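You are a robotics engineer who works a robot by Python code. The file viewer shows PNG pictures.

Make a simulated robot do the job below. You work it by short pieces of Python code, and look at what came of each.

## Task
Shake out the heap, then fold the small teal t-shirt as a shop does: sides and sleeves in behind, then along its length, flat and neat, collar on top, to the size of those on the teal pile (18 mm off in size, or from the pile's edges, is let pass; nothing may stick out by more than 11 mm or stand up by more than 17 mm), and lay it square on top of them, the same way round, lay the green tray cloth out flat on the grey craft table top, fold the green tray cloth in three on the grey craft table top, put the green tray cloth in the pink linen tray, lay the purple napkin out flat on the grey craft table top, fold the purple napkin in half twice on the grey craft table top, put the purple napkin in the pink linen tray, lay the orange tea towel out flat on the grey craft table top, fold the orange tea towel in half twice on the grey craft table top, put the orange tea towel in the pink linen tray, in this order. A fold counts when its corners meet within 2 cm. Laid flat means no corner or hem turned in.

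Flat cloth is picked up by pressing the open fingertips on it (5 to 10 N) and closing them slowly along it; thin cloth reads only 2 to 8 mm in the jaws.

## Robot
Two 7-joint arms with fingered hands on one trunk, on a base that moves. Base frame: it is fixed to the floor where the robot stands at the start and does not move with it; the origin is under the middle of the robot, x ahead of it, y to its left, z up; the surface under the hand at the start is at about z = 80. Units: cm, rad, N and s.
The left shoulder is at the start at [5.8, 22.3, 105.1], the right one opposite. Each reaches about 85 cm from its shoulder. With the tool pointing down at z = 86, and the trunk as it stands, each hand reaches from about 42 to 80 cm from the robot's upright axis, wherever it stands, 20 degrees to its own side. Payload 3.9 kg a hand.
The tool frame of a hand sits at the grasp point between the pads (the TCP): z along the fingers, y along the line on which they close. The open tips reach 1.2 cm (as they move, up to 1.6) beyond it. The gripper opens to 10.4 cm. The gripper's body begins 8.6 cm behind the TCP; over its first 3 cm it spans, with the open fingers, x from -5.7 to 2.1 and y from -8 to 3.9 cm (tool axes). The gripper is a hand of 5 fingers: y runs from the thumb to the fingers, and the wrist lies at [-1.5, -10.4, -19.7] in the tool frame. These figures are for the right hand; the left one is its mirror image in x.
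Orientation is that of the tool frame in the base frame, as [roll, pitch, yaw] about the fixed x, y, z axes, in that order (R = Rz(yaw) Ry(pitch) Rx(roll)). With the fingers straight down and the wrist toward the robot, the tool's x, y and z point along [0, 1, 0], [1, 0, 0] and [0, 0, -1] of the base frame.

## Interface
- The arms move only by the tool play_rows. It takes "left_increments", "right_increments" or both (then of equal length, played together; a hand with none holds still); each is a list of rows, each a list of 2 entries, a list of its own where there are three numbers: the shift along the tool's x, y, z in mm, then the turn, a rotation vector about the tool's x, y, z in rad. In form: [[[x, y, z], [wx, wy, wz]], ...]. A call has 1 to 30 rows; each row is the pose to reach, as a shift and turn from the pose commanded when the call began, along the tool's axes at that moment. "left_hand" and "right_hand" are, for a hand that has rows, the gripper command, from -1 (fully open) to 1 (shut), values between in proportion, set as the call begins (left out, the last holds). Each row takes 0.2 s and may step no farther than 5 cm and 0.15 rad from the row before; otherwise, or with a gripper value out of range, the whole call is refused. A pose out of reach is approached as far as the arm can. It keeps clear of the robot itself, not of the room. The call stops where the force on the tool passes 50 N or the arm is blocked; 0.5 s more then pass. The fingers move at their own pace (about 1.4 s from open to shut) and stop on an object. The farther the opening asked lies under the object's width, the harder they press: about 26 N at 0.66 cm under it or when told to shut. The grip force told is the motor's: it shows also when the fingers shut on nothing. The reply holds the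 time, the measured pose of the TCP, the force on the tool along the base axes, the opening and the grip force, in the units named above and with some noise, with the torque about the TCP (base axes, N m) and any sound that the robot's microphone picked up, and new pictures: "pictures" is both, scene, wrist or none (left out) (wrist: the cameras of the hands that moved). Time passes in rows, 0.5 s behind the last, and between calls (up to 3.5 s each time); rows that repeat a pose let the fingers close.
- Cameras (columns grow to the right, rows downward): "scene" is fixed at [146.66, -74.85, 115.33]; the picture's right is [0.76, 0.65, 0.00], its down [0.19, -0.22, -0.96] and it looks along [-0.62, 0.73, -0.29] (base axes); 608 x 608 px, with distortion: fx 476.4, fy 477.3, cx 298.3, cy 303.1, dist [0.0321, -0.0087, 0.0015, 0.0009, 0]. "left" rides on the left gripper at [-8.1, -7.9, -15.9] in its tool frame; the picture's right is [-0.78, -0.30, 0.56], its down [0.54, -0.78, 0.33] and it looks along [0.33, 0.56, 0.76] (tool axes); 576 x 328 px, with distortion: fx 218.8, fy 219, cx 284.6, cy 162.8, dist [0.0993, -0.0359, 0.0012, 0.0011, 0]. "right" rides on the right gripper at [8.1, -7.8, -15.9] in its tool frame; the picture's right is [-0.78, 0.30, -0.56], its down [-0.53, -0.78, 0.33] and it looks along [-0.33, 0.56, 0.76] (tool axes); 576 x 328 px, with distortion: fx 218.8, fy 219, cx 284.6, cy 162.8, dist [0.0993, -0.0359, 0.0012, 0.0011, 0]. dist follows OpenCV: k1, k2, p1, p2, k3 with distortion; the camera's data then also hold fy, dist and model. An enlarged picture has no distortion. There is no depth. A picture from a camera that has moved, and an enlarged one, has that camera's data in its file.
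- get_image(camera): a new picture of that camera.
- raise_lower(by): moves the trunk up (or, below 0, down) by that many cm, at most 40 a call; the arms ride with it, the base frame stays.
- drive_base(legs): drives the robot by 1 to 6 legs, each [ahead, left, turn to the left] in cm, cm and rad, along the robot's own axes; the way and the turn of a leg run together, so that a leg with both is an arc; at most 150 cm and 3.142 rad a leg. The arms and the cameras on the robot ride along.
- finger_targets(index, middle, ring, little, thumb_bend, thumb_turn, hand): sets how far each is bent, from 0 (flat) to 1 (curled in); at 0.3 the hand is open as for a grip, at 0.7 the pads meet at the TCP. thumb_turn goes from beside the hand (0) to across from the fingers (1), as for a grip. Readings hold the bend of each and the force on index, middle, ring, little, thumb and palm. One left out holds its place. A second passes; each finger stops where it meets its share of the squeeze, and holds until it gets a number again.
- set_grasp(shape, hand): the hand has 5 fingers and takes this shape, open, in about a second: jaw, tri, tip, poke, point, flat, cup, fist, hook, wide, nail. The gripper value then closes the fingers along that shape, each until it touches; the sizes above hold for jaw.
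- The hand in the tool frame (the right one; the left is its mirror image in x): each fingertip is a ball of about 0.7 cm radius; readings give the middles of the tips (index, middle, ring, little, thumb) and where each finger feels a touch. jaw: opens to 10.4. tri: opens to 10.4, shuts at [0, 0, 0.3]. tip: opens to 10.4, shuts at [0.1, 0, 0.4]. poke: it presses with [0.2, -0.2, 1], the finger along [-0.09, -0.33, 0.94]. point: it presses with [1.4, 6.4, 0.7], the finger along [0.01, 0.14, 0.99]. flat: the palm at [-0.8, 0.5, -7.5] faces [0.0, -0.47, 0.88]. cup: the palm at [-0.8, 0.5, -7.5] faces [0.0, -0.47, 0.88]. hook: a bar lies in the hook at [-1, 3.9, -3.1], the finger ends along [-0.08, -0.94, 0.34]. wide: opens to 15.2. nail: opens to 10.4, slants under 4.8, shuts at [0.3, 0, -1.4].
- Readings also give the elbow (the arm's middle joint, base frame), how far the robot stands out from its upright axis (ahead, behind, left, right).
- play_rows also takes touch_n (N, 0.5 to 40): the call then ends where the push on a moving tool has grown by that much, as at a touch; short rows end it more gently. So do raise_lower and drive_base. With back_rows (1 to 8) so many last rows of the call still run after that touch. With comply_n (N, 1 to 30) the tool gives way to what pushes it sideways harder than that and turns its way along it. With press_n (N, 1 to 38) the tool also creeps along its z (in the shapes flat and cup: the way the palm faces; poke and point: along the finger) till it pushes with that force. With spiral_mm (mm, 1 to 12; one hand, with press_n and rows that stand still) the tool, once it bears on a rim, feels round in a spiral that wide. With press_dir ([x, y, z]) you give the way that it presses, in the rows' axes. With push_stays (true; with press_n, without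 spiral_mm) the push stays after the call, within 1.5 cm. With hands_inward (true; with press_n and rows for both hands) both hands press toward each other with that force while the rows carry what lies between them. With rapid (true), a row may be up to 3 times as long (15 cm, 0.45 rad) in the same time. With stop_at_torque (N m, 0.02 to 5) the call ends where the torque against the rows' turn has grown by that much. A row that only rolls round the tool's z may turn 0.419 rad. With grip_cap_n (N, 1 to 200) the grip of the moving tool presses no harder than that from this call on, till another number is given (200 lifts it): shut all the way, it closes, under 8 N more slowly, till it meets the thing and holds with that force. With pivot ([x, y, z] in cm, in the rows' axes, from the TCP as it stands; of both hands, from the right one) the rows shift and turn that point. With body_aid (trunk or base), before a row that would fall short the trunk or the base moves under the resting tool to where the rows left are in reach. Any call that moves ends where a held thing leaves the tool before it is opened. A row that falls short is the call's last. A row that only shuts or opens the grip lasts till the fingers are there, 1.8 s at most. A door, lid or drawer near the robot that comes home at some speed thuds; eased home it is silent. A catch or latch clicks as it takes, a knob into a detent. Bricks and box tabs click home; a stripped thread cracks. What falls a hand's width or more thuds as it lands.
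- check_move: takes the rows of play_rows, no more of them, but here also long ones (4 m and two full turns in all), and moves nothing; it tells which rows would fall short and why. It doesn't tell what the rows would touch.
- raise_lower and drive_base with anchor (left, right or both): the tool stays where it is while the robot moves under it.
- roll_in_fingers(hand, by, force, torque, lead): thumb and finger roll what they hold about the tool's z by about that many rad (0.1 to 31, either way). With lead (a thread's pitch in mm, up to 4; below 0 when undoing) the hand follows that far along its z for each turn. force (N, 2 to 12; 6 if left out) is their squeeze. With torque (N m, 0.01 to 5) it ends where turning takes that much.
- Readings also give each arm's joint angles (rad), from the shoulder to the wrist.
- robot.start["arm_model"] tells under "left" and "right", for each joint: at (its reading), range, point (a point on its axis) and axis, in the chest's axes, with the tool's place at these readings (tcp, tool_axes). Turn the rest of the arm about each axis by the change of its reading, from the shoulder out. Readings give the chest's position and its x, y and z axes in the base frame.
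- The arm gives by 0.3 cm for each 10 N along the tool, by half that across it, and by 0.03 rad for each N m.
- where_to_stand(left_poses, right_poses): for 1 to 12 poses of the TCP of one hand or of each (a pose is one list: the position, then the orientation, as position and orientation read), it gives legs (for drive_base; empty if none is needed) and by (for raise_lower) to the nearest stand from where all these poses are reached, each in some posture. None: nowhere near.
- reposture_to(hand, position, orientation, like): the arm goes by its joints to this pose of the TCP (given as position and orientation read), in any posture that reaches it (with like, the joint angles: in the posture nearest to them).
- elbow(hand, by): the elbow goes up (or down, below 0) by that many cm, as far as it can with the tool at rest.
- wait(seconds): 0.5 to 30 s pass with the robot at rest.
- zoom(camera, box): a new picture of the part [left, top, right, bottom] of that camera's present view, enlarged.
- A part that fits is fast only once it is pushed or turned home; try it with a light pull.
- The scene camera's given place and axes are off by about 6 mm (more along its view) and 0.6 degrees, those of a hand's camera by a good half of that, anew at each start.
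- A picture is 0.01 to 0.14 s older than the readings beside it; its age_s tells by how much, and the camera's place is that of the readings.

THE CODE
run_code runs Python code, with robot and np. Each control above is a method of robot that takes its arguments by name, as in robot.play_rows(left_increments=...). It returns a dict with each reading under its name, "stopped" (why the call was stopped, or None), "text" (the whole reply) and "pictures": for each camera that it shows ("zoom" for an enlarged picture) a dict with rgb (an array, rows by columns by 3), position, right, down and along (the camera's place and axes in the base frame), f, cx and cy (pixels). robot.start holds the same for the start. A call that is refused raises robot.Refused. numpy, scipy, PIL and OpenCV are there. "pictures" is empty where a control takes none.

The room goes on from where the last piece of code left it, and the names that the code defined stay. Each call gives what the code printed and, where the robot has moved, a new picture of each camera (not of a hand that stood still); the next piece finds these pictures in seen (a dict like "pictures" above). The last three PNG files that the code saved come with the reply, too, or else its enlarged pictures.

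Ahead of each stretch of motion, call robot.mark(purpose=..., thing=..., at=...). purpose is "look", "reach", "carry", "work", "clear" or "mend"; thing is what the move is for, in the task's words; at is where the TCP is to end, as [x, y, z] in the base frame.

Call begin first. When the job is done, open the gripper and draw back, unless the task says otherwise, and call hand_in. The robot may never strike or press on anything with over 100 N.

Request:
begin()

```text
The code runs in /workdir/runs/start0.
t: 0.0
left_position: [54.51, 19.2, 110.83]
left_orientation: [-3.138, -0.001, 1.572]
left_wrist_force: [0.2, 0.2, -0.2]
left_ft_torque: [-0.02, 0.01, 0.0]
left_grip_width: 10.36
left_gripper_force: 0.0
left_shape: jaw
left_bend: [0.3, 0.3, 0.3, 0.3, 0.3, 0.97]
left_finger forces: [0.0, 0.0, 0.0, 0.0, 0.1, 0.0]
left_fingertips: [[-0.58, 5.85, 0.27], [1.13, 5.91, 0.43], [2.79, 5.98, -0.01], [4.28, 5.7, -1.85], [0.09, -5.84, 0.19]]
left_joint angles: [1.801, 0.564, -0.77, 1.644, 1.068, -2.012, 0.766]
left_elbow: [34.2, 38.56, 108.24]
right_position: [46.2, -20.05, 108.54]
right_orientation: [-3.139, 0.002, 1.57]
right_wrist_force: [-0.9, 1.0, 0.3]
right_ft_torque: [0.02, 0.02, 0.02]
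right_grip_width: 10.34
right_gripper_force: 0.1
right_shape: jaw
right_bend: [0.3, 0.3, 0.3, 0.3, 0.3, 0.97]
right_finger forces: [0.0, 0.1, 0.1, 0.1, 0.1, 0.0]
right_fingertips: [[0.58, 5.78, 0.31], [-1.07, 5.91, 0.36], [-2.8, 5.92, 0.01], [-4.28, 5.76, -1.93], [-0.05, -5.8, 0.09]]
right_joint angles: [1.895, 0.801, -0.92, 1.984, -1.778, 1.955, -2.11]
right_elbow: [29.05, -45.07, 109.97]
trunk travel left (down, up): [-17.5, 21.6]
robot x, y, heading: [0.02, 0.23, -0.001]
stands out: [62.1, 42.3, 46.7, 52.5]
chest position: [2.0, -0.0, 105.71]
chest axes: [[0.9857, 0.0, -0.1687], [0.0, 1.0, 0.0002], [0.1687, -0.0002, 0.9857]]
at 0 s; pictures: scene, right, left
```

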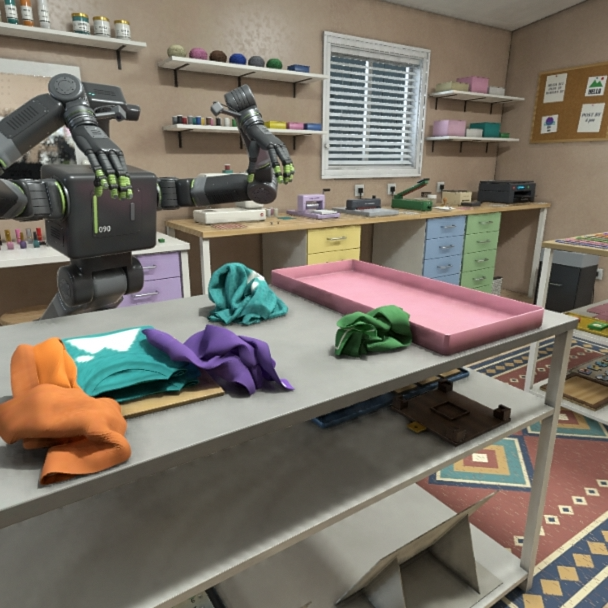

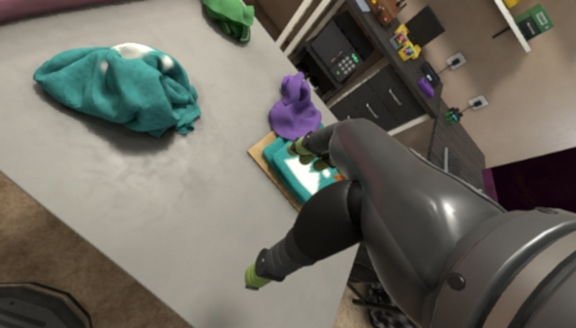

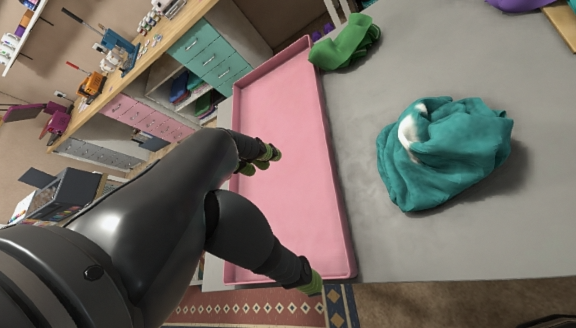

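```python
import numpy as np, cv2
from PIL import Image
S=robot.start
print(S.keys())
for k,v in S['pictures'].items():
    print(k,{kk:(vv if kk!='rgb' else vv.shape) for kk,vv in v.items()})
print(S['arm_model'])
z1=robot.zoom(camera='scene',box=[0,290,300,500])
print({kk:(vv if kk!='rgb' else vv.shape) for kk,vv in z1['pictures']['zoom'].items()})
z2=robot.zoom(camera='scene',box=[180,230,580,400])
```

```text
dict_keys(['stopped', 'text', 't', 'left_position', 'left_orientation', 'left_wrist_force', 'left_ft_torque', 'left_grip_width', 'left_gripper_force', 'left_shape', 'left_bend', 'left_finger forces', 'left_fingertips', 'left_joint angles', 'left_elbow', 'right_position', 'right_orientation', 'right_wrist_force', 'right_ft_torque', 'right_grip_width', 'right_gripper_force', 'right_shape', 'right_bend', 'right_finger forces', 'right_fingertips', 'right_joint angles', 'right_elbow', 'trunk travel left (down, up)', 'robot x, y, heading', 'stands out', 'chest position', 'chest axes', 'pictures', 'arm_model'])
scene {'position': array([146.66, -74.85, 115.33]), 'right': array([0.7591, 0.651 , 0.    ]), 'down': array([ 0.1868, -0.2178, -0.958 ]), 'along': array([-0.6237,  0.7271, -0.2869]), 'f': 476.4, 'cx': 298.3, 'cy': 303.1, 'fy': 477.3, 'dist': array([ 0.0321, -0.0087,  0.0015,  0.0009,  0.    ]), 'model': 'radial', 'age_s': 0.05, 'rgb': (608, 608, 3)}
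right {'position': array([ 38.45, -11.96, 124.57]), 'right': array([ 0.2965, -0.7766,  0.5559]), 'down': array([-0.7771, -0.5346, -0.3323]), 'along': array([ 0.5553, -0.3334, -0.762 ]), 'f': 218.8, 'cx': 284.6, 'cy': 162.8, 'fy': 219.0, 'dist': array([ 0.0993, -0.0359,  0.0012,  0.0011,  0.    ]), 'model': 'radial', 'age_s': 0.033, 'rgb': (328, 576, 3)}
left {'position': array([ 46.48,  10.93, 126.74]), 'right': array([-0.297 , -0.776 , -0.5564]), 'down': array([-0.7775,  0.5347, -0.3308]), 'along': array([ 0.5543,  0.3344, -0.7622]), 'f': 218.8, 'cx': 284.6, 'cy': 162.8, 'fy': 219.0, 'dist': array([ 0.0993, -0.0359,  0.0012,  0.0011,  0.    ]), 'model': 'radial', 'age_s': 0.036, 'rgb': (328, 576, 3)}
{'left': {'at': [1.80188, 0.56426, -0.77021, 1.64375, 1.06901, -2.01271, 0.76568], 'range': [[-1.15192, 2.96706], [-0.40143, 2.56563], [-2.56563, 2.56563], [0.03491, 2.51327], [-2.86234, 2.86234], [-2.00713, 2.00713], [-3.00197, 3.00197]], 'point': [[3.76, 15.38, 0.03], [3.76, 22.33, 0.03], [11.84, 27.59, 1.95], [31.09, 38.67, 8.0], [34.07, 33.6, 15.93], [36.86, 20.73, 31.73], [40.87, 20.73, 27.96]], 'axis': [[0.0, -1.0, 0.0002], [-0.2312, 0.0002, 0.9729], [-0.8221, -0.5348, -0.1953], [0.5344, -0.6067, -0.5885], [-0.1358, 0.6256, -0.7682], [-0.4743, -0.7218, -0.504], [-0.7282, -0.0001, 0.6854]], 'slides': [False, False, False, False, False, False, False], 'tcp': [50.49, 19.23, 14.06], 'tool_axes': [[-0.001, 1.0, -0.0009], [0.9856, 0.0011, 0.1691], [0.1691, -0.0007, -0.9856]]}, 'right': {'at': [1.89578, 0.8018, -0.92049, 1.98374, -1.77919, 1.95459, -2.1101], 'range': [[-1.15192, 2.96706], [-0.40143, 2.56563], [-2.56563, 2.56563], [0.03491, 2.51327], [-2.86234, 2.86234], [-2.00713, 2.00713], [-3.00197, 3.00197]], 'point': [[3.76, -15.33, 0.04], [3.76, -22.28, 0.04], [10.23, -29.34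, 2.24], [26.03, -44.71, 8.88], [28.03, -37.89, 15.74], [29.14, -21.53, 28.15], [33.14, -21.53, 24.38]], 'axis': [[0.0, -1.0, 0.0002], [0.3213, -0.0002, -0.947], [0.6585, -0.7186, 0.2236], [-0.6677, -0.4208, 0.6141], [0.0538, 0.7955, 0.6036], [-0.5882, 0.5137, -0.6246], [0.7281, 0.0002, -0.6855]], 'slides': [False, False, False, False, False, False, False], 'tcp': [42.76, -20.03, 10.47], 'tool_axes': [[-0.0001, 1.0, 0.0003], [0.9856, 0.0, 0.1689], [0.1689, 0.0003, -0.9856]]}}
{'position': array([146.66, -74.85, 115.33]), 'right': array([0.7591, 0.651 , 0.    ]), 'down': array([ 0.1868, -0.2178, -0.958 ]), 'along': array([-0.6237,  0.7271, -0.2869]), 'f': 974.5, 'cx': 604.5, 'cy': 117.7, 'age_s': 0.05, 'rgb': (608, 608, 3)}
at 0 s; pictures: 002_zoom.png, 003_zoom.png
```

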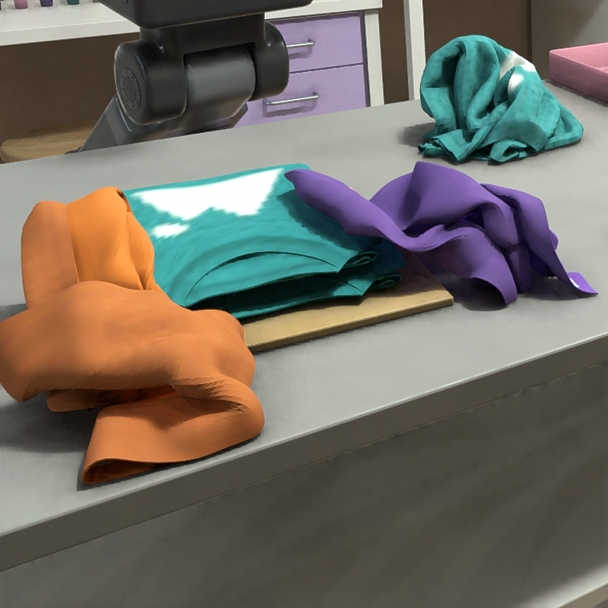

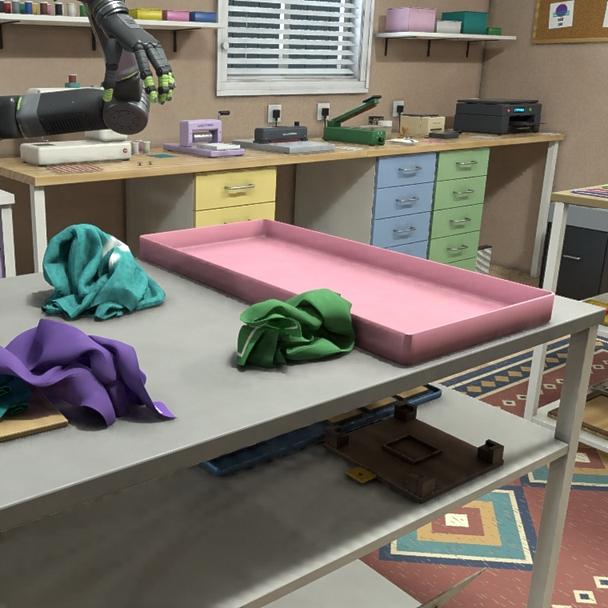

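```python
from scipy.spatial.transform import Rotation as Rot, Slerp
def proj(cam,P):
    P=np.asarray(P,float); d=P-np.array(cam['position'])
    x=d@np.array(cam['right']); y=d@np.array(cam['down']); z=d@np.array(cam['along'])
    z=np.where(z>1e-3,z,np.nan)
    x=x/z;y=y/z
    if 'dist' in cam:
        k1,k2,p1,p2,k3=cam['dist']; r2=x*x+y*y
        bad=r2>2.6
        f=1+k1*r2+k2*r2**2+k3*r2**3
        x,y=x*f+2*p1*x*y+p2*(r2+2*x*x), y*f+p1*(r2+2*y*y)+2*p2*x*y
        x=np.where(bad,np.nan,x)
    return np.stack([cam['f']*x+cam['cx'],cam.get('fy',cam['f'])*y+cam['cy']],-1)
def ray(cam,uv):
    u,v=uv
    xd=(u-cam['cx'])/cam['f']; yd=(v-cam['cy'])/cam.get('fy',cam['f'])
    x,y=xd,yd
    if 'dist' in cam:
        k1,k2,p1,p2,k3=cam['dist']
        for i in range(40):
            r2=x*x+y*y; f=1+k1*r2+k2*r2**2+k3*r2**3
            x=(xd-(2*p1*x*y+p2*(r2+2*x*x)))/f; y=(yd-(p1*(r2+2*y*y)+2*p2*x*y))/f
    d=x*np.array(cam['right'])+y*np.array(cam['down'])+np.array(cam['along'])
    return np.array(cam['position'],float),d/np.linalg.norm(d)
def hit(cam,uv,z=80):
    o,d=ray(cam,uv); return o+d*(z-o[2])/d[2]
def tri(*obs):
    A=np.zeros((3,3));b=np.zeros(3);L=[]
    for cam,uv in obs:
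        o,d=ray(cam,uv);M=np.eye(3)-np.outer(d,d);A+=M;b+=M@o;L.append((o,M))
    p=np.linalg.solve(A,b)
    return p,[float(np.linalg.norm(M@(p-o))) for o,M in L]
def ortho(cam,xr=(25,115),yr=(-80,70),z=80,s=6,grid=10,interp=cv2.INTER_CUBIC):
    # picture: up = +x, left = +y
    xs=np.arange(xr[1],xr[0],-1/s); ys=np.arange(yr[1],yr[0],-1/s)
    X,Y=np.meshgrid(xs,ys,indexing='ij')
    uv=proj(cam,np.stack([X,Y,np.full_like(X,z)],-1)).astype(np.float32)
    uv=np.nan_to_num(uv,nan=-10)
    im=cv2.remap(np.ascontiguousarray(cam['rgb']),uv[...,0],uv[...,1],interp)
    if grid:
        ov=im.copy()
        for x in np.arange(np.ceil(xr[0]/grid)*grid,xr[1],grid):
            r=int(round((xr[1]-x)*s)); cv2.line(ov,(0,r),(im.shape[1],r),(255,255,0),1)
        for y in np.arange(np.ceil(yr[0]/grid)*grid,yr[1],grid):
            c=int(round((yr[1]-y)*s)); cv2.line(ov,(c,0),(c,im.shape[0]),(255,255,0),1)
        im=cv2.addWeighted(ov,0.35,im,0.65,0)
        for x in np.arange(np.ceil(xr[0]/grid)*grid,xr[1],grid):
            r=int(round((xr[1]-x)*s)); cv2.putText(im,'%g'%x,(2,r-2),0,0.4,(255,255,0),1)
        for y in np.arange(np.ceil(yr[0]/grid)*grid,yr[1],grid):
            c=int(round((yr[1]-y)*s)); cv2.putText(im,'%g'%y,(c+2,12),0,0.4,(255,255,0),1)
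    return im
def save(im,name): Image.fromarray(np.ascontiguousarray(im)).save(name)
P0=S['pictures']
for k in P0: save(ortho(P0[k]),'o_%s.png'%k)
```

```text
at 0 s; pictures: o_scene.png, o_right.png, o_left.png
```

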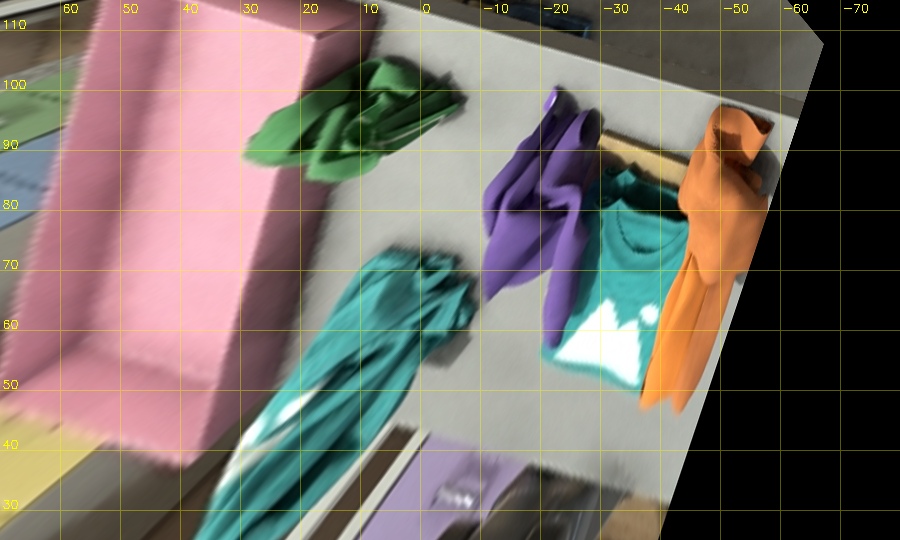

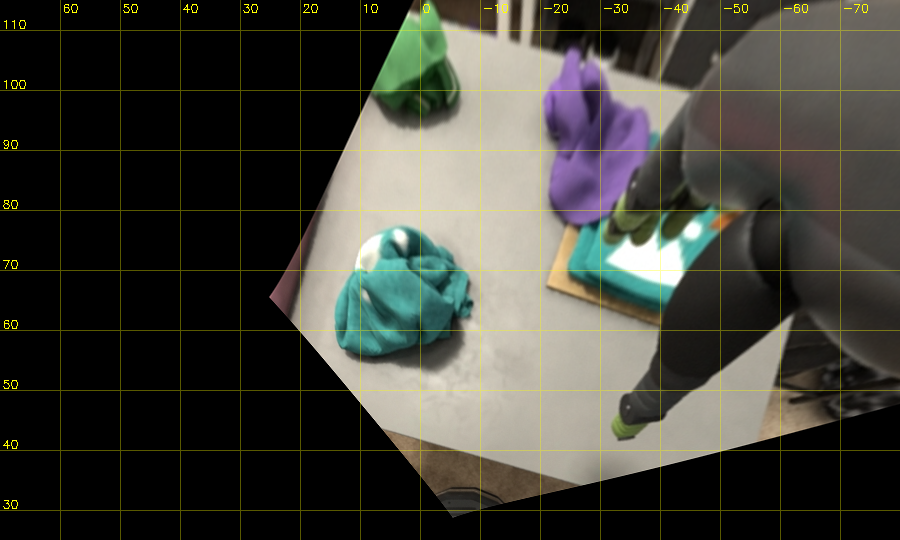

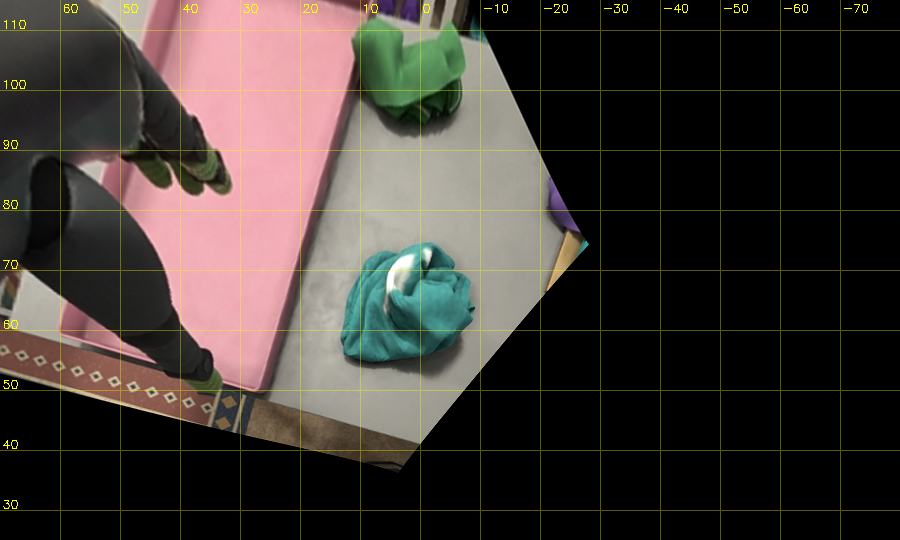

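```python
import time
def Z(cam,box):
    return robot.zoom(camera=cam,box=[int(b) for b in box])['pictures']['zoom']
t=time.time()
zs=Z('scene',[50,300,230,430]); zr=Z('right',[230,60,380,220]); zh=Z('scene',[195,245,300,335])
print(time.time()-t, zr['rgb'].shape, zr['f'],zr['cx'],zr['cy'])
```

```text
3.7860872745513916 (326, 576, 3) 453.4 247.2 208.9
at 0 s; pictures: 004_zoom.png, 005_zoom.png, 006_zoom.png
```

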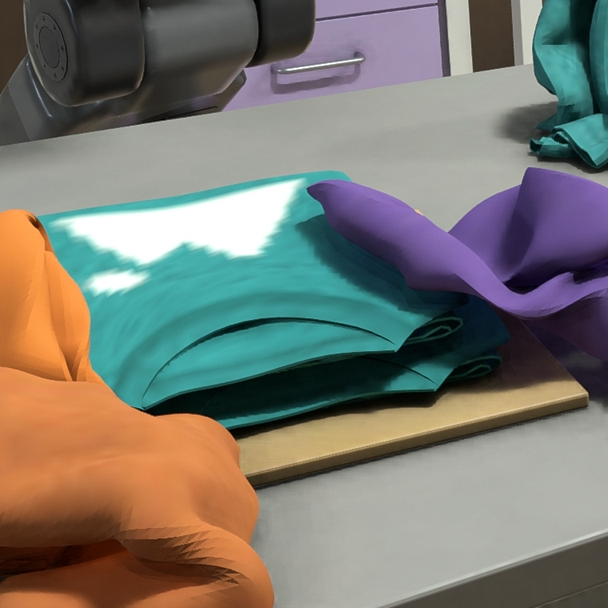

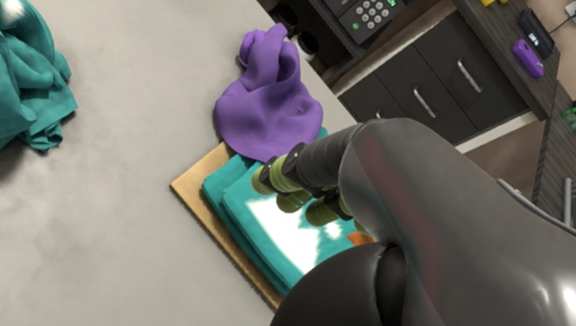

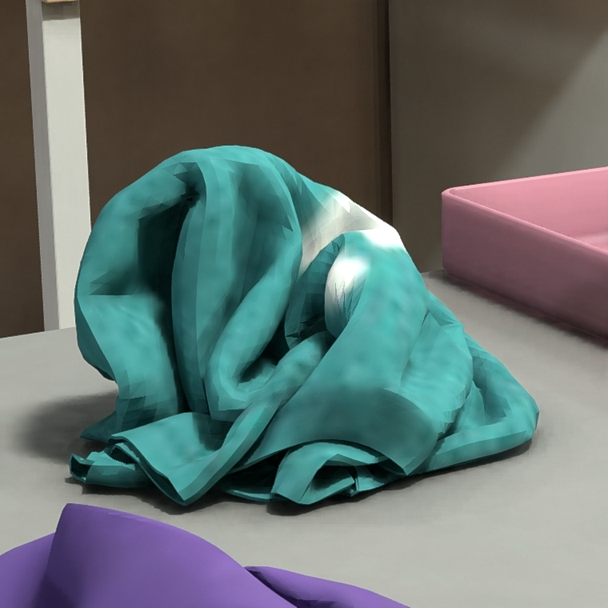

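```python
zl=Z('left',[360,80,530,220]); zr2=Z('right',[20,30,215,150]); zh2=Z('scene',[200,275,260,335])
```

```text
at 0 s; pictures: 007_zoom.png, 008_zoom.png, 009_zoom.png
```

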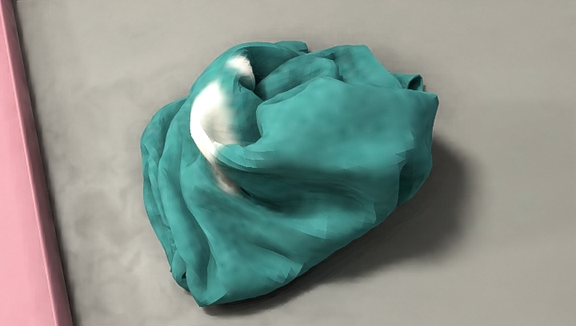

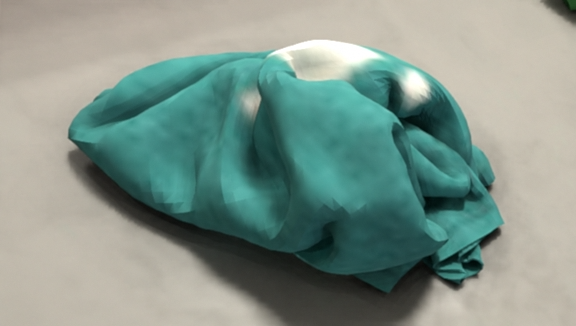

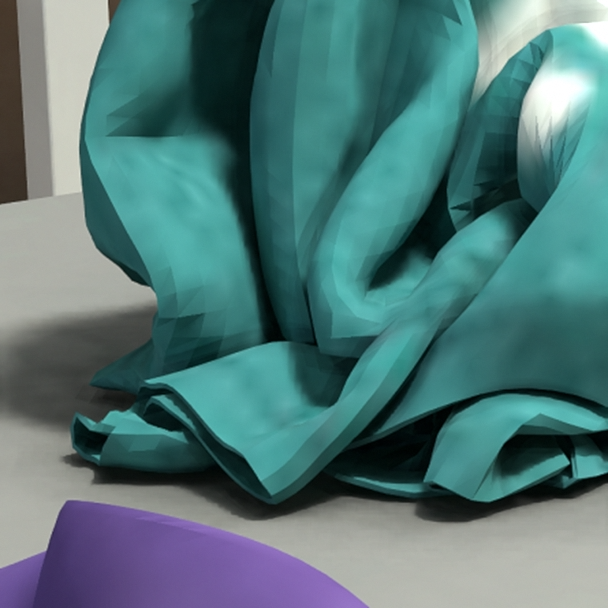

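```python
TH=np.radians(-16.5)
def setframe(th):
    global TH,EU,EV,RT
    TH=th; EU=np.array([np.cos(TH),np.sin(TH),0]); EV=np.array([-np.sin(TH),np.cos(TH),0]); RT=np.stack([EU,EV,[0,0,1]],1)
setframe(TH)
def W(u,v=None,z=None):
    p=np.array([u,v,z],float) if v is not None else np.asarray(u,float)
    return p@RT.T
def T(p): return np.asarray(p,float)@RT
def orthoT(cams,ur=(35,112),vr=(-48,75),z=80,s=7,grid=10,lab=None):
    if isinstance(cams,dict): cams=[cams]
    us=ur[1]-np.arange(int((ur[1]-ur[0])*s))/s; vs=vr[1]-np.arange(int((vr[1]-vr[0])*s))/s
    U,V=np.meshgrid(us,vs,indexing='ij')
    P=W(np.stack([U,V,np.full_like(U,z)],-1))
    im=np.zeros(U.shape+(3,),np.uint8)
    for cam in cams:
        uv=np.nan_to_num(proj(cam,P).astype(np.float32),nan=-10)
        h,w=cam['rgb'].shape[:2]
        m=(uv[...,0]>=0)&(uv[...,0]<=w-1)&(uv[...,1]>=0)&(uv[...,1]<=h-1)
        t=cv2.remap(np.ascontiguousarray(cam['rgb']),uv[...,0],uv[...,1],cv2.INTER_CUBIC,borderMode=cv2.BORDER_REPLICATE)
        im[m]=t[m]
    if grid:
        ov=im.copy()
        gu=np.arange(np.ceil(ur[0]/grid)*grid,ur[1],grid); gv=np.arange(np.ceil(vr[0]/grid)*grid,vr[1],grid)
        for x in gu:
            r=int(round((ur[1]-x)*s)); cv2.line(ov,(0,r),(im.shape[1],r),(255,255,0),1)
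        for y in gv:
            c=int(round((vr[1]-y)*s)); cv2.line(ov,(c,0),(c,im.shape[0]),(255,255,0),1)
        im=cv2.addWeighted(ov,0.3,im,0.7,0)
        for x in gu:
            r=int(round((ur[1]-x)*s)); cv2.putText(im,'%g'%x,(2,r-2),0,0.4,(255,255,0),1)
        for y in gv:
            c=int(round((vr[1]-y)*s)); cv2.putText(im,'%g'%y,(c+2,12),0,0.4,(255,255,0),1)
    return im
def tiles(camname,nx=3,ny=3,box=None):
    W_,H_=(608,608) if camname=='scene' else (576,328)
    if box is None: box=[0,0,W_,H_]
    out=[]
    bw=(box[2]-box[0])/nx; bh=(box[3]-box[1])/ny
    for i in range(nx):
        for j in range(ny):
            b=[max(0,box[0]+i*bw-3),max(0,box[1]+j*bh-3),min(W_,box[0]+(i+1)*bw+3),min(H_,box[1]+(j+1)*bh+3)]
            out.append(Z(camname,b))
    return out
TS=tiles('scene',4,2,[0,240,600,530]); TR=tiles('right',2,2,[0,0,380,328]); TL=tiles('left',2,2,[190,0,576,300])
save(orthoT([P0['scene']]+TS),'o_scene.png');save(orthoT([P0['right']]+TR),'o_right.png');save(orthoT([P0['left']]+TL),'o_left.png')
```

```text
at 0 s; pictures: o_scene.png, o_right.png, o_left.png
```

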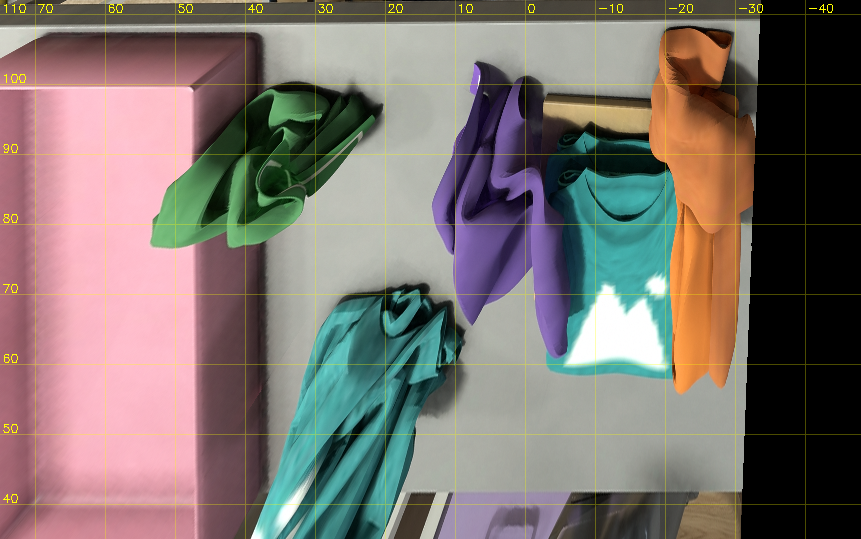

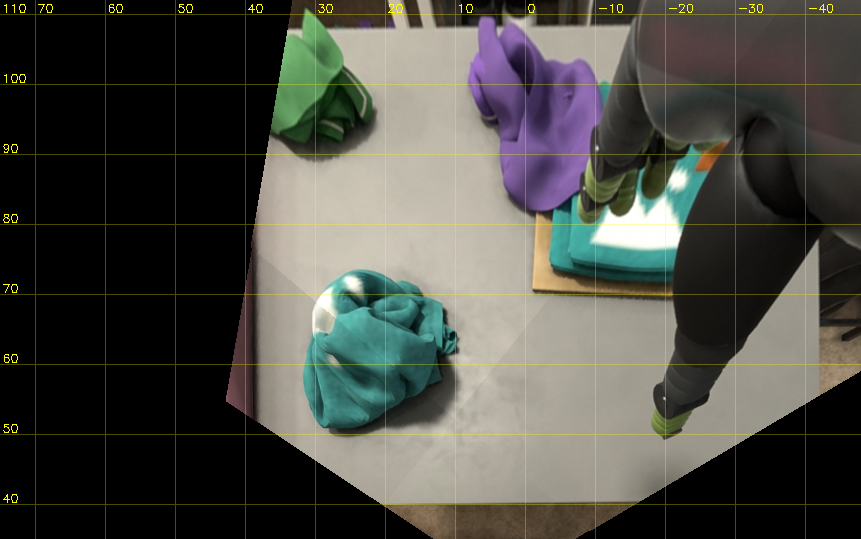

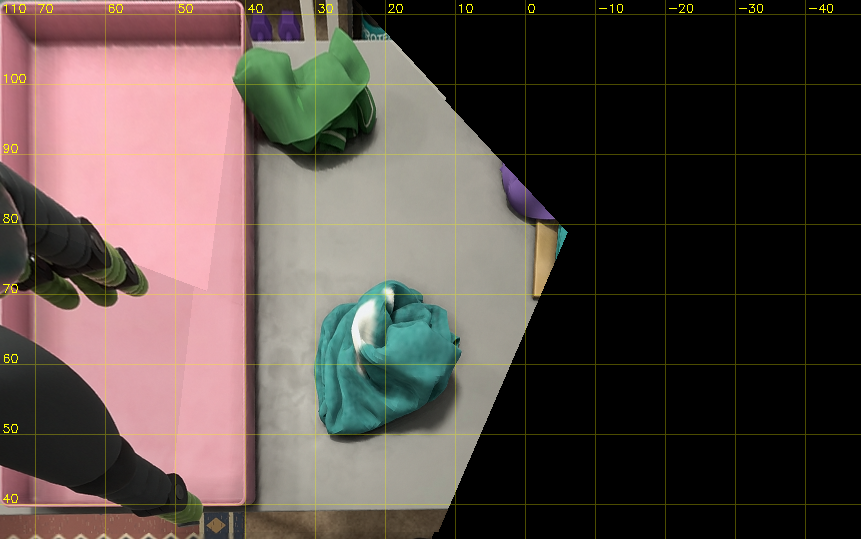

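```python
zb=Z('right',[0,250,130,328])
for uv in [(0,283),(40,286),(75,300),(88,320)]:
    print(uv,[np.round(hit(P0['right'],uv,z),1) for z in (0,10,20,30,40)])
R0=np.array([[0,1,0],[1,0,0],[0,0,-1.]])
def ORI(yaw=0,tilt=0,roll=0):
    # table frame: yaw = direction thumb->fingers (deg, 0=+u); tilt = fingertips lean that way; roll = fingertips lean to the left of it
    return Rot.from_euler('z',TH+np.radians(yaw)).as_matrix()@Rot.from_euler('y',-np.radians(tilt)).as_matrix()@Rot.from_euler('x',np.radians(roll)).as_matrix()@R0
def rpy(R): return Rot.from_matrix(R).as_euler('xyz')
def pose6(p,R): return [float(a) for a in list(W(p))+list(rpy(R))]
for p,o in [((94,-13,86),(0,0)),((94,-13,86),(0,25)),((90,-2,86),(0,30)),((100,5,85),(0,30)),((45,0,81),(0,0)),((60,15,150),(0,70))]:
    r=robot.where_to_stand(right_poses=[pose6(p,ORI(*o))]); print(p,o,r['text'])
```

```text
(0, 283) [array([22.4, 14.6,  0. ]), array([23.7, 12.4, 10. ]), array([24.9, 10.3, 20. ]), array([26.2,  8.2, 30. ]), array([27.5,  6.1, 40. ])]
(40, 286) [array([25. ,  4.4,  0. ]), array([26.1,  3.1, 10. ]), array([27.2,  1.8, 20. ]), array([28.3,  0.5, 30. ]), array([29.3, -0.8, 40. ])]
(75, 300) [array([24.2, -7.5,  0. ]), array([25.3, -7.9, 10. ]), array([26.5, -8.2, 20. ]), array([27.6, -8.6, 30. ]), array([28.8, -9. , 40. ])]
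(88, 320) [array([ 19.9, -15.2,   0. ]), array([ 21.4, -14.9,  10. ]), array([ 22.9, -14.6,  20. ]), array([ 24.4, -14.4,  30. ]), array([ 25.8, -14.1,  40. ])]
(94, -13, 86) (0, 0) legs: [[7.5, -15.0, 0.0], [0.0, 0.0, 0.524]]
by: -10.0
(94, -13, 86) (0, 25) legs: [[15.0, 7.5, 0.0]]
by: -10.0
(90, -2, 86) (0, 30) legs: [[7.5, 0.0, 0.0]]
by: -10.0
(100, 5, 85) (0, 30) legs: [[15.0, 7.5, 0.0], [0.0, 0.0, 0.262]]
by: -10.0
(45, 0, 81) (0, 0) legs: []
by: 0.0
(60, 15, 150) (0, 70) legs: []
by: 20.0
at 0 s; pictures: scene, 026_zoom.png
```

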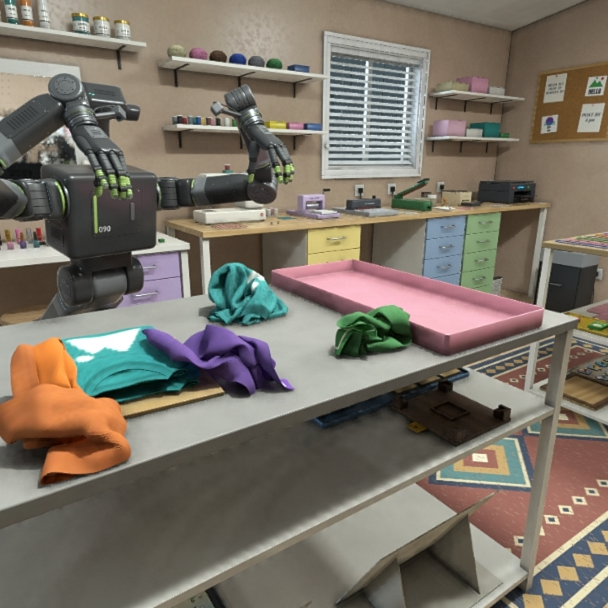

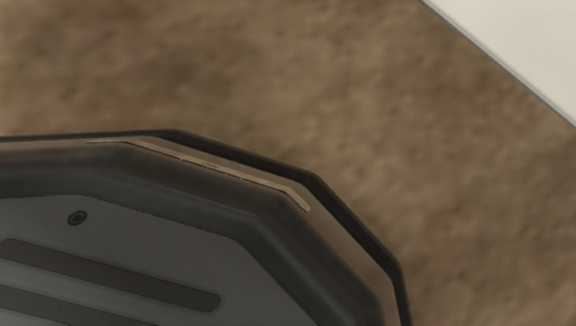

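```python
AM=S['arm_model']
from scipy.optimize import least_squares
def fk_chest(h,q,full=False):
    m=AM[h]; R=np.eye(3); t=np.zeros(3); pts=[]
    for i in range(7):
        a=np.array(m['axis'][i]); a=a/np.linalg.norm(a); p=np.array(m['point'][i])
        pts.append(R@p+t)
        Ri=Rot.from_rotvec(a*(q[i]-m['at'][i])).as_matrix()
        t=R@(p-Ri@p)+t; R=R@Ri
    P=R@np.array(m['tcp'])+t; Rt=R@np.array(m['tool_axes']).T
    return (P,Rt,pts) if full else (P,Rt)
ST=dict(S)
def chest(st=None):
    st=st or ST
    return np.array(st['chest position']),np.array(st['chest axes']).T
def ik(h,pW,R,ch=None,q0=None,tries=6):
    c,Rc=ch or chest()
    pc=Rc.T@(pW-c); Rr=Rc.T@R
    rg=np.array(AM[h]['range']); lo,hi=rg[:,0]+0.02,rg[:,1]-0.02
    q0=np.clip(np.array(q0 if q0 is not None else ST[h+'_joint angles']),lo+1e-3,hi-1e-3)
    best=None; rng=np.random.default_rng(0)
    for k in range(tries):
        qs=q0 if k==0 else np.clip(q0+rng.normal(0,0.6,7),lo+1e-3,hi-1e-3)
        def f(q):
            P,Rt=fk_chest(h,q); return np.r_[(P-pc),20*Rot.from_matrix(Rt@Rr.T).as_rotvec(),0.03*(q-q0)]
        r=least_squares(f,qs,bounds=(lo,hi),max_nfev=60)
        e=np.linalg.norm(r.fun[:6])
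        if best is None or e<best[0]: best=(e,r.x)
        if e<0.1: break
    return best
for h in ('left','right'):
    P,Rt=fk_chest(h,S[h+'_joint angles']); c,Rc=chest(); print(c+Rc@P,S[h+'_position'],rpy(Rc@Rt))

CMD={}
def meas(h,st=None):
    st=st or ST
    return np.array(st[h+'_position'],float),Rot.from_euler('xyz',st[h+'_orientation']).as_matrix()
def sync(*hs):
    for h in (hs or ('left','right')): CMD[h]=meas(h)
sync()
LOG=[]
def upd(r):
    global ST
    ST={**ST,**{k:v for k,v in r.items() if k not in('pictures',)}}; LOG.append(r.get('text','')); return r
def ang(R):
    # back to yaw,tilt,roll
    M=Rot.from_euler('z',-TH).as_matrix()@R@R0.T
    a=Rot.from_matrix(M).as_euler('ZYX',degrees=True); return np.array([a[0],-a[1],a[2]])
def show(*hs):
    for h in (hs or ('left','right')):
        p,R=meas(h)
        print(h[0].upper(),'T',np.round(T(p),2),'ytr',np.round(ang(R),1),'F',np.round(T(ST[h+'_wrist_force']),1),'w',ST[h+'_grip_width'],'gf',ST[h+'_gripper_force'],'ff',ST[h+'_finger forces'],'q',np.round(ST[h+'_joint angles'],2))
    print('  t',ST['t'],'stopped',ST.get('stopped'))
def tips(h):
    p,R=meas(h); return T(p+np.array(ST[h+'_fingertips'])@R.T)
from scipy.interpolate import PchipInterpolator, CubicSpline
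def mkpath(start,wps,n=None,speed=20.,wspeed=0.55,ease=True):
    # start=(pW,R); wps=[(pT,R or None)]; smooth path through the waypoints -> list of (pW,R), one per 0.2 s row
    ps=[start[0]];Rs=[start[1]]
    for w in wps:
        ps.append(W(w[0])); Rs.append(Rs[-1] if w[1] is None else w[1])
    ps=np.array(ps); RR=Rot.from_matrix(np.array(Rs))
    d=[max(np.linalg.norm(ps[i+1]-ps[i])/speed,(RR[i+1]*RR[i].inv()).magnitude()/wspeed,1e-3) for i in range(len(ps)-1)]
    ts=np.r_[0,np.cumsum(d)]
    f=PchipInterpolator(ts,ps@RT); sl=Slerp(ts,RR)
    if n is None: n=max(1,int(np.ceil(ts[-1]/0.2*(1.2 if ease else 1))))
    while True:
        s=np.arange(1,n+1)/n
        if ease and n>=4: s=0.6*s+0.4*(0.5-0.5*np.cos(np.pi*s))
        tt=np.clip(s*ts[-1],0,ts[-1])
        out=[(W(f(t)),sl(t).as_matrix()) for t in tt]
        prev=start; ok=True
        for o in out:
            if np.linalg.norm(o[0]-prev[0])>4.9 or Rot.from_matrix(o[1]@prev[1].T).magnitude()>0.147: ok=False;break
            prev=o
        if ok: return out
        n+=1
def torows(base,path):
    p0,R0_=base
    return [[[float(x) for x in R0_.T@(p-p0)*10],[float(x) for x in Rot.from_matrix(R0_.T@R).as_rotvec()]] for p,R in path]
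def paths(L=None,R=None,**kw):
    out={}
    for h,w in (('left',L),('right',R)):
        if w is not None: out[h]=mkpath(CMD[h],w,**kw)
    kw.pop('n',None)
    while len(set(len(v) for v in out.values()))>1:
        n=max(len(v) for v in out.values())
        for h,w in (('left',L),('right',R)):
            if w is not None: out[h]=mkpath(CMD[h],w,n=n,**kw)
    return out
def check(pa):
    n=len(next(iter(pa.values()))); idx=np.unique(np.round(np.linspace(0,n-1,min(n,30))).astype(int))
    r=robot.check_move(**{h+'_increments':torows(CMD[h],[pa[h][i] for i in idx]) for h in pa}); return r
def play(pa,lh=None,rh=None,**kw):
    n=len(next(iter(pa.values()))); k=int(np.ceil(n/30)); bs=np.round(np.linspace(0,n,k+1)).astype(int)
    for a,b in zip(bs[:-1],bs[1:]):
        args={h+'_increments':torows(CMD[h],pa[h][a:b]) for h in pa}
        if lh is not None and 'left' in pa: args['left_hand']=float(lh)
        if rh is not None and 'right' in pa: args['right_hand']=float(rh)
        r=upd(robot.play_rows(**args,**kw))
        for h in pa:
            CMD[h]=pa[h][b-1]
            m=meas(h)
            if r['stopped'] or 'press_n' in kw or 'comply_n' in kw or np.linalg.norm(m[0]-CMD[h][0])>0.5 or Rot.from_matrix(m[1]@CMD[h][1].T).magnitude()>0.04:
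                if not r['stopped'] and 'press_n' not in kw: print('  off',h,np.round(T(m[0]-CMD[h][0]),2),round(Rot.from_matrix(m[1]@CMD[h][1].T).magnitude(),3))
                CMD[h]=m
        if r['stopped']: print('  STOPPED:',r['stopped']); break
    return r
def mark(purpose,thing,pT): robot.mark(purpose=purpose,thing=thing,at=[round(float(a),1) for a in W(pT)])
def gv(width): return float(np.clip(1-2*width/10.4,-1,1))
r=check(paths(R=[((80,-3,95),ORI(0,20))])); print(r)
```

```text
[ 54.16357767  19.21240331 111.03186324] [54.51, 19.2, 110.83] [3.14065363e+00 8.84203891e-04 1.57216018e+00]
[ 45.88656461 -19.99252944 108.78209086] [46.2, -20.05, 108.54] [-3.14033113e+00 -5.36083703e-04  1.57223886e+00]
{'stopped': None, 'text': 'every row is in reach\nright fingertips at the last pose, as now bent (base frame): [[81.3, -26.5, 96.9], [80.9, -28.2, 96.9], [80.3, -29.8, 97.2], [79.1, -31.0, 98.9], [70.5, -24.0, 93.0]]', 'every row is in reach': '', 'right fingertips at the last pose, as now bent (base frame)': [[81.3, -26.5, 96.9], [80.9, -28.2, 96.9], [80.3, -29.8, 97.2], [79.1, -31.0, 98.9], [70.5, -24.0, 93.0]], 'pictures': {}}
at 0 s; pictures: scene
```

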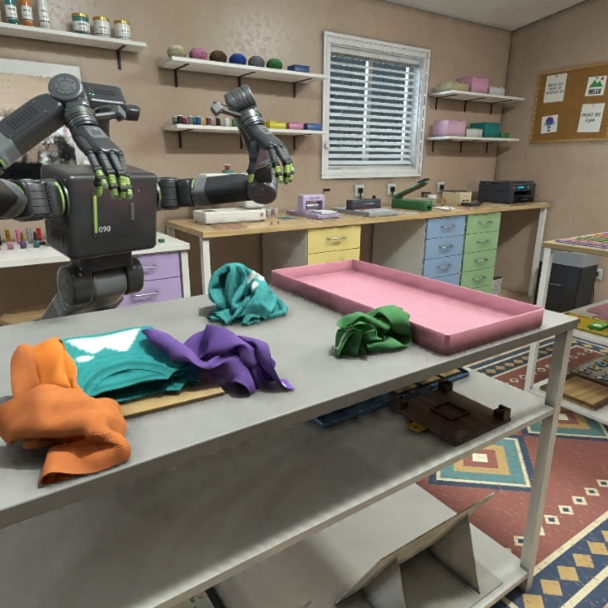

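```python
def baseT():
    b=ST['robot x, y, heading']; return np.r_[T([b[0],b[1],0])[:2],np.degrees(b[2]-TH)]
def drive_to(u,v,hd=0,**kw):
    b=ST['robot x, y, heading']; tgt=W(u,v,0)[:2]; dth=TH+np.radians(hd)-b[2]
    d=tgt-np.array(b[:2]); a=-(b[2]+dth/2)
    l=np.array([[np.cos(a),-np.sin(a)],[np.sin(a),np.cos(a)]])@d/np.sinc(dth/2/np.pi)
    r=upd(robot.drive_base(legs=[[float(l[0]),float(l[1]),float(dth)]],**kw)); sync(); print('base',np.round(baseT(),2),r['stopped']); return r
mark('reach','purple napkin',(84,-2,90))
r=drive_to(7,7); show(); print(r['text'])
```

```text
base [7.32 6.99 0.69] None
L T [ 61.32  26.58 110.87] ytr [ 0.6 -0.3  0.1] F [-1.6  0.4  1. ] w 10.37 gf 0.1 ff [0.1, 0.0, 0.0, 0.0, 0.1, 0.1] q [ 1.8   0.56 -0.77  1.64  1.07 -2.01  0.77]
R T [ 53.44 -12.82 108.64] ytr [ 0.6 -0.2  0.2] F [ 0.1  0.1 -0.4] w 10.34 gf 0.0 ff [0.1, 0.0, 0.0, 0.1, 0.0, 0.1] q [ 1.9   0.8  -0.92  1.98 -1.78  1.96 -2.11]
  t 2.0 stopped None
t: 2.0
left_position: [66.34, 8.07, 110.87]
left_orientation: [-3.137, -0.001, 1.293]
left_wrist_force: [-1.4, 0.8, 1.0]
left_ft_torque: [0.01, 0.04, 0.0]
left_grip_width: 10.37
left_gripper_force: 0.1
left_shape: jaw
left_bend: [0.3, 0.3, 0.3, 0.3, 0.3, 0.97]
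left_finger forces: [0.1, 0.0, 0.0, 0.0, 0.1, 0.1]
left_fingertips: [[-0.58, 5.85, 0.27], [1.13, 5.91, 0.43], [2.79, 5.98, -0.01], [4.28, 5.7, -1.85], [0.09, -5.84, 0.19]]
left_joint angles: [1.803, 0.564, -0.77, 1.644, 1.07, -2.014, 0.766]
left_elbow: [52.01, 32.19, 108.5]
right_position: [47.6, -27.47, 108.64]
right_orientation: [-3.138, -0.003, 1.294]
right_wrist_force: [0.1, 0.1, -0.4]
right_ft_torque: [-0.01, 0.03, 0.0]
right_grip_width: 10.34
right_gripper_force: 0.0
right_shape: jaw
right_bend: [0.3, 0.3, 0.3, 0.3, 0.3, 0.97]
right_finger forces: [0.1, 0.0, 0.0, 0.1, 0.0, 0.1]
right_fingertips: [[0.58, 5.78, 0.31], [-1.07, 5.91, 0.36], [-2.8, 5.92, 0.01], [-4.28, 5.76, -1.93], [-0.05, -5.8, 0.09]]
right_joint angles: [1.895, 0.803, -0.92, 1.984, -1.777, 1.955, -2.11]
right_elbow: [24.6, -46.44, 110.22]
trunk travel left (down, up): [-17.5, 21.6]
robot x, y, heading: [9.0, 4.62, -0.276]
stands out: [62.0, 42.3, 46.6, 52.5]
chest position: [10.7, 3.92, 105.59]
chest axes: [[0.9479, -0.2702, -0.1685], [0.2742, 0.9617, 0.0003], [0.1619, -0.0465, 0.9857]]
at 2 s; pictures: scene, right, left
```

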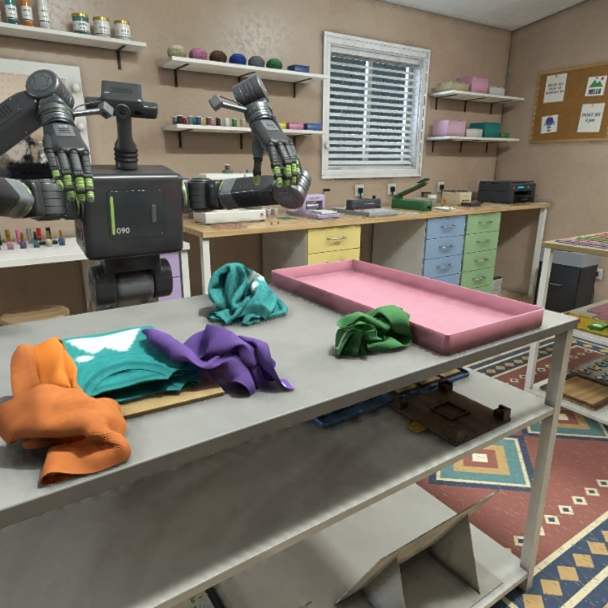

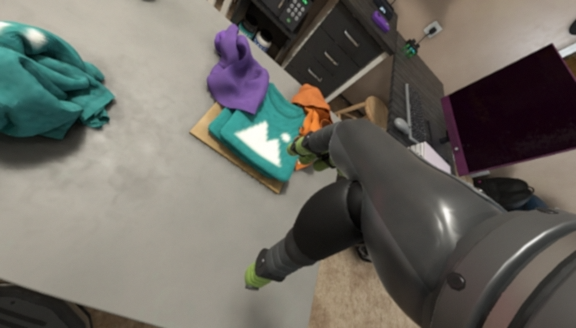

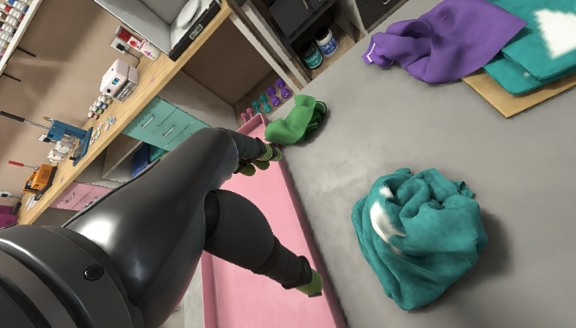

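```python
P1=dict(seen)
zr=Z('right',[150,20,370,200]); zr2=Z('right',[235,70,350,190]); zl=Z('left',[350,0,576,128])
```

```text
at 2 s; pictures: 038_zoom.png, 039_zoom.png, 040_zoom.png
```

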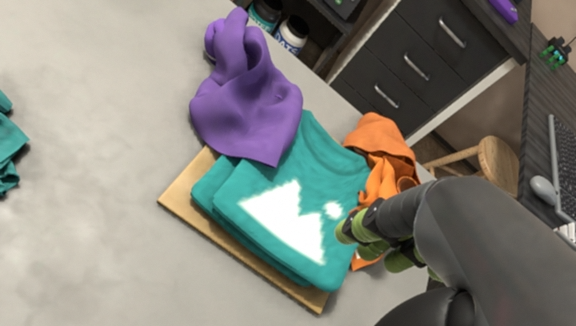

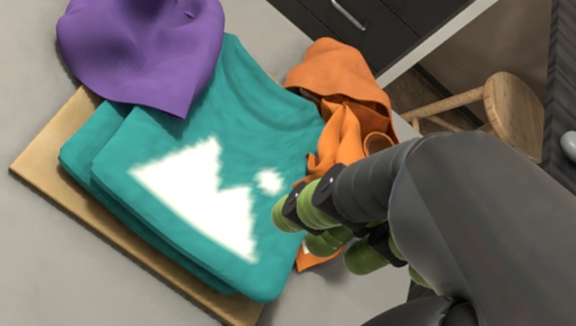

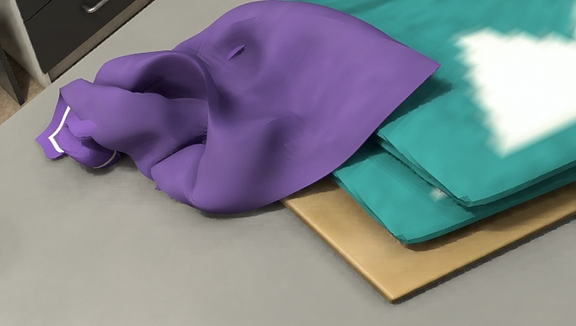

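```python
def tr(name,*obs):
    p,e=tri(*obs); print(name,np.round(T(p),2),np.round(e,2)); return T(p)
tr('purple corner',(zr2,(185,118)),(zl,(440,65)),(zs,(308,187)))
tr('purple corner',(zr2,(185,118)),(zl,(440,65)))
tr('board NL',(zr2,(9,170)),(zl,(392,300)))
tr('top NL',(zr2,(92,167)),(zl,(470,203)))
tr('mount L',(zr2,(130,170)),(zl,(502,155)))
tr('mount L',(zr2,(130,170)),(zl,(502,155)),(zs,(305,180)))
tr('sun',(zr2,(269,182)),(zs,(115,281)))
tr('mount R',(zr2,(256,262)),(zs,(55,220)))
tr('collar L',(zr2,(234,35)),(zs,(397,350)))
print(T(hit(zr,(321,311),80.8)),T(hit(zs,(588,394),80.8)))
for uv in [(527,170),(570,176),(460,228),(420,212),(520,315)]: print(uv,[np.round(T(hit(zs,uv,z)),1) for z in (84,86,88,90)])
for uv in [(205,60),(160,52),(100,85),(236,52),(205,160),(240,3)]: print('l',uv,[np.round(T(hit(zl,uv,z)),1) for z in (84,86,88,90)])
save(orthoT([P1['right'],zr,zr2],ur=(62,110),vr=(-42,16),z=85,s=14,grid=5),'a.png')
save(orthoT([P1['left'],zl],ur=(62,110),vr=(-42,16),z=85,s=14,grid=5),'b.png')
save(orthoT([P0['scene']]+TS,ur=(62,110),vr=(-42,16),z=85,s=14,grid=5),'c.png')
```

```text
purple corner [79.53 -9.91 86.24] [0.33 0.39 0.16]
purple corner [79.63 -9.88 86.13] [0.35 0.35]
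board NL [70.23 -1.21 79.7 ] [0.27 0.27]
top NL [71.87 -5.99 83.85] [0.43 0.43]
mount L [73.15 -8.43 84.59] [0.41 0.41]
mount L [73.19 -8.53 84.49] [0.41 0.43 0.12]
sun [ 81.81 -20.    84.11] [0.14 0.14]
mount R [ 73.11 -21.45  84.75] [0.06 0.06]
collar L [ 95.32 -10.57  83.48] [0.17 0.17]
[ 69.46068141 -25.08813101  80.8       ] [99.0058615  -3.24519861 80.8       ]
(527, 170) [array([77.,  3., 84.]), array([82.4,  0.9, 86. ]), array([87.8, -1.2, 88. ]), array([93.3, -3.3, 90. ])]
(570, 176) [array([79.3,  4.7, 84. ]), array([84.6,  2.5, 86. ]), array([89.9,  0.3, 88. ]), array([95.1, -2. , 90. ])]
(460, 228) [array([83.8, -3.5, 84. ]), array([88.8, -5.2, 86. ]), array([93.7, -6.9, 88. ]), array([98.7, -8.6, 90. ])]
(420, 212) [array([80.3, -4.5, 84. ]), array([85.5, -6.1, 86. ]), array([90.7, -7.8, 88. ]), array([95.9, -9.4, 90. ])]
(520, 315) [array([95.9, -5.1, 84. ]), array([100.1,  -6.7,  86. ]), array([104.3,  -8.3,  88. ]), array([108.5,  -9.9,  90. ])]
l (205, 60) [array([93.1, -3.9, 84. ]), array([91.3, -2.8, 86. ]), array([89.4, -1.8, 88. ]), array([87.6, -0.7, 90. ])]
l (160, 52) [array([97. , -2.5, 84. ]), array([94.9, -1.5, 86. ]), array([92.9, -0.5, 88. ]), array([90.9,  0.5, 90. ])]
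l (100, 85) [array([98.2,  2.3, 84. ]), array([96.1,  3. , 86. ]), array([94.1,  3.8, 88. ]), array([92. ,  4.5, 90. ])]
l (236, 52) [array([91.9, -5.5, 84. ]), array([90.1, -4.4, 86. ]), array([88.3, -3.3, 88. ]), array([86.5, -2.1, 90. ])]
l (205, 160) [array([84.9,  1.4, 84. ]), array([83.4,  2.2, 86. ]), array([81.9,  3. , 88. ]), array([80.5,  3.8, 90. ])]
l (240, 3) [array([95.9, -8.5, 84. ]), array([93.9, -7.2, 86. ]), array([91.9, -5.9, 88. ]), array([89.9, -4.7, 90. ])]
at 2 s; pictures: a.png, b.png, c.png
```

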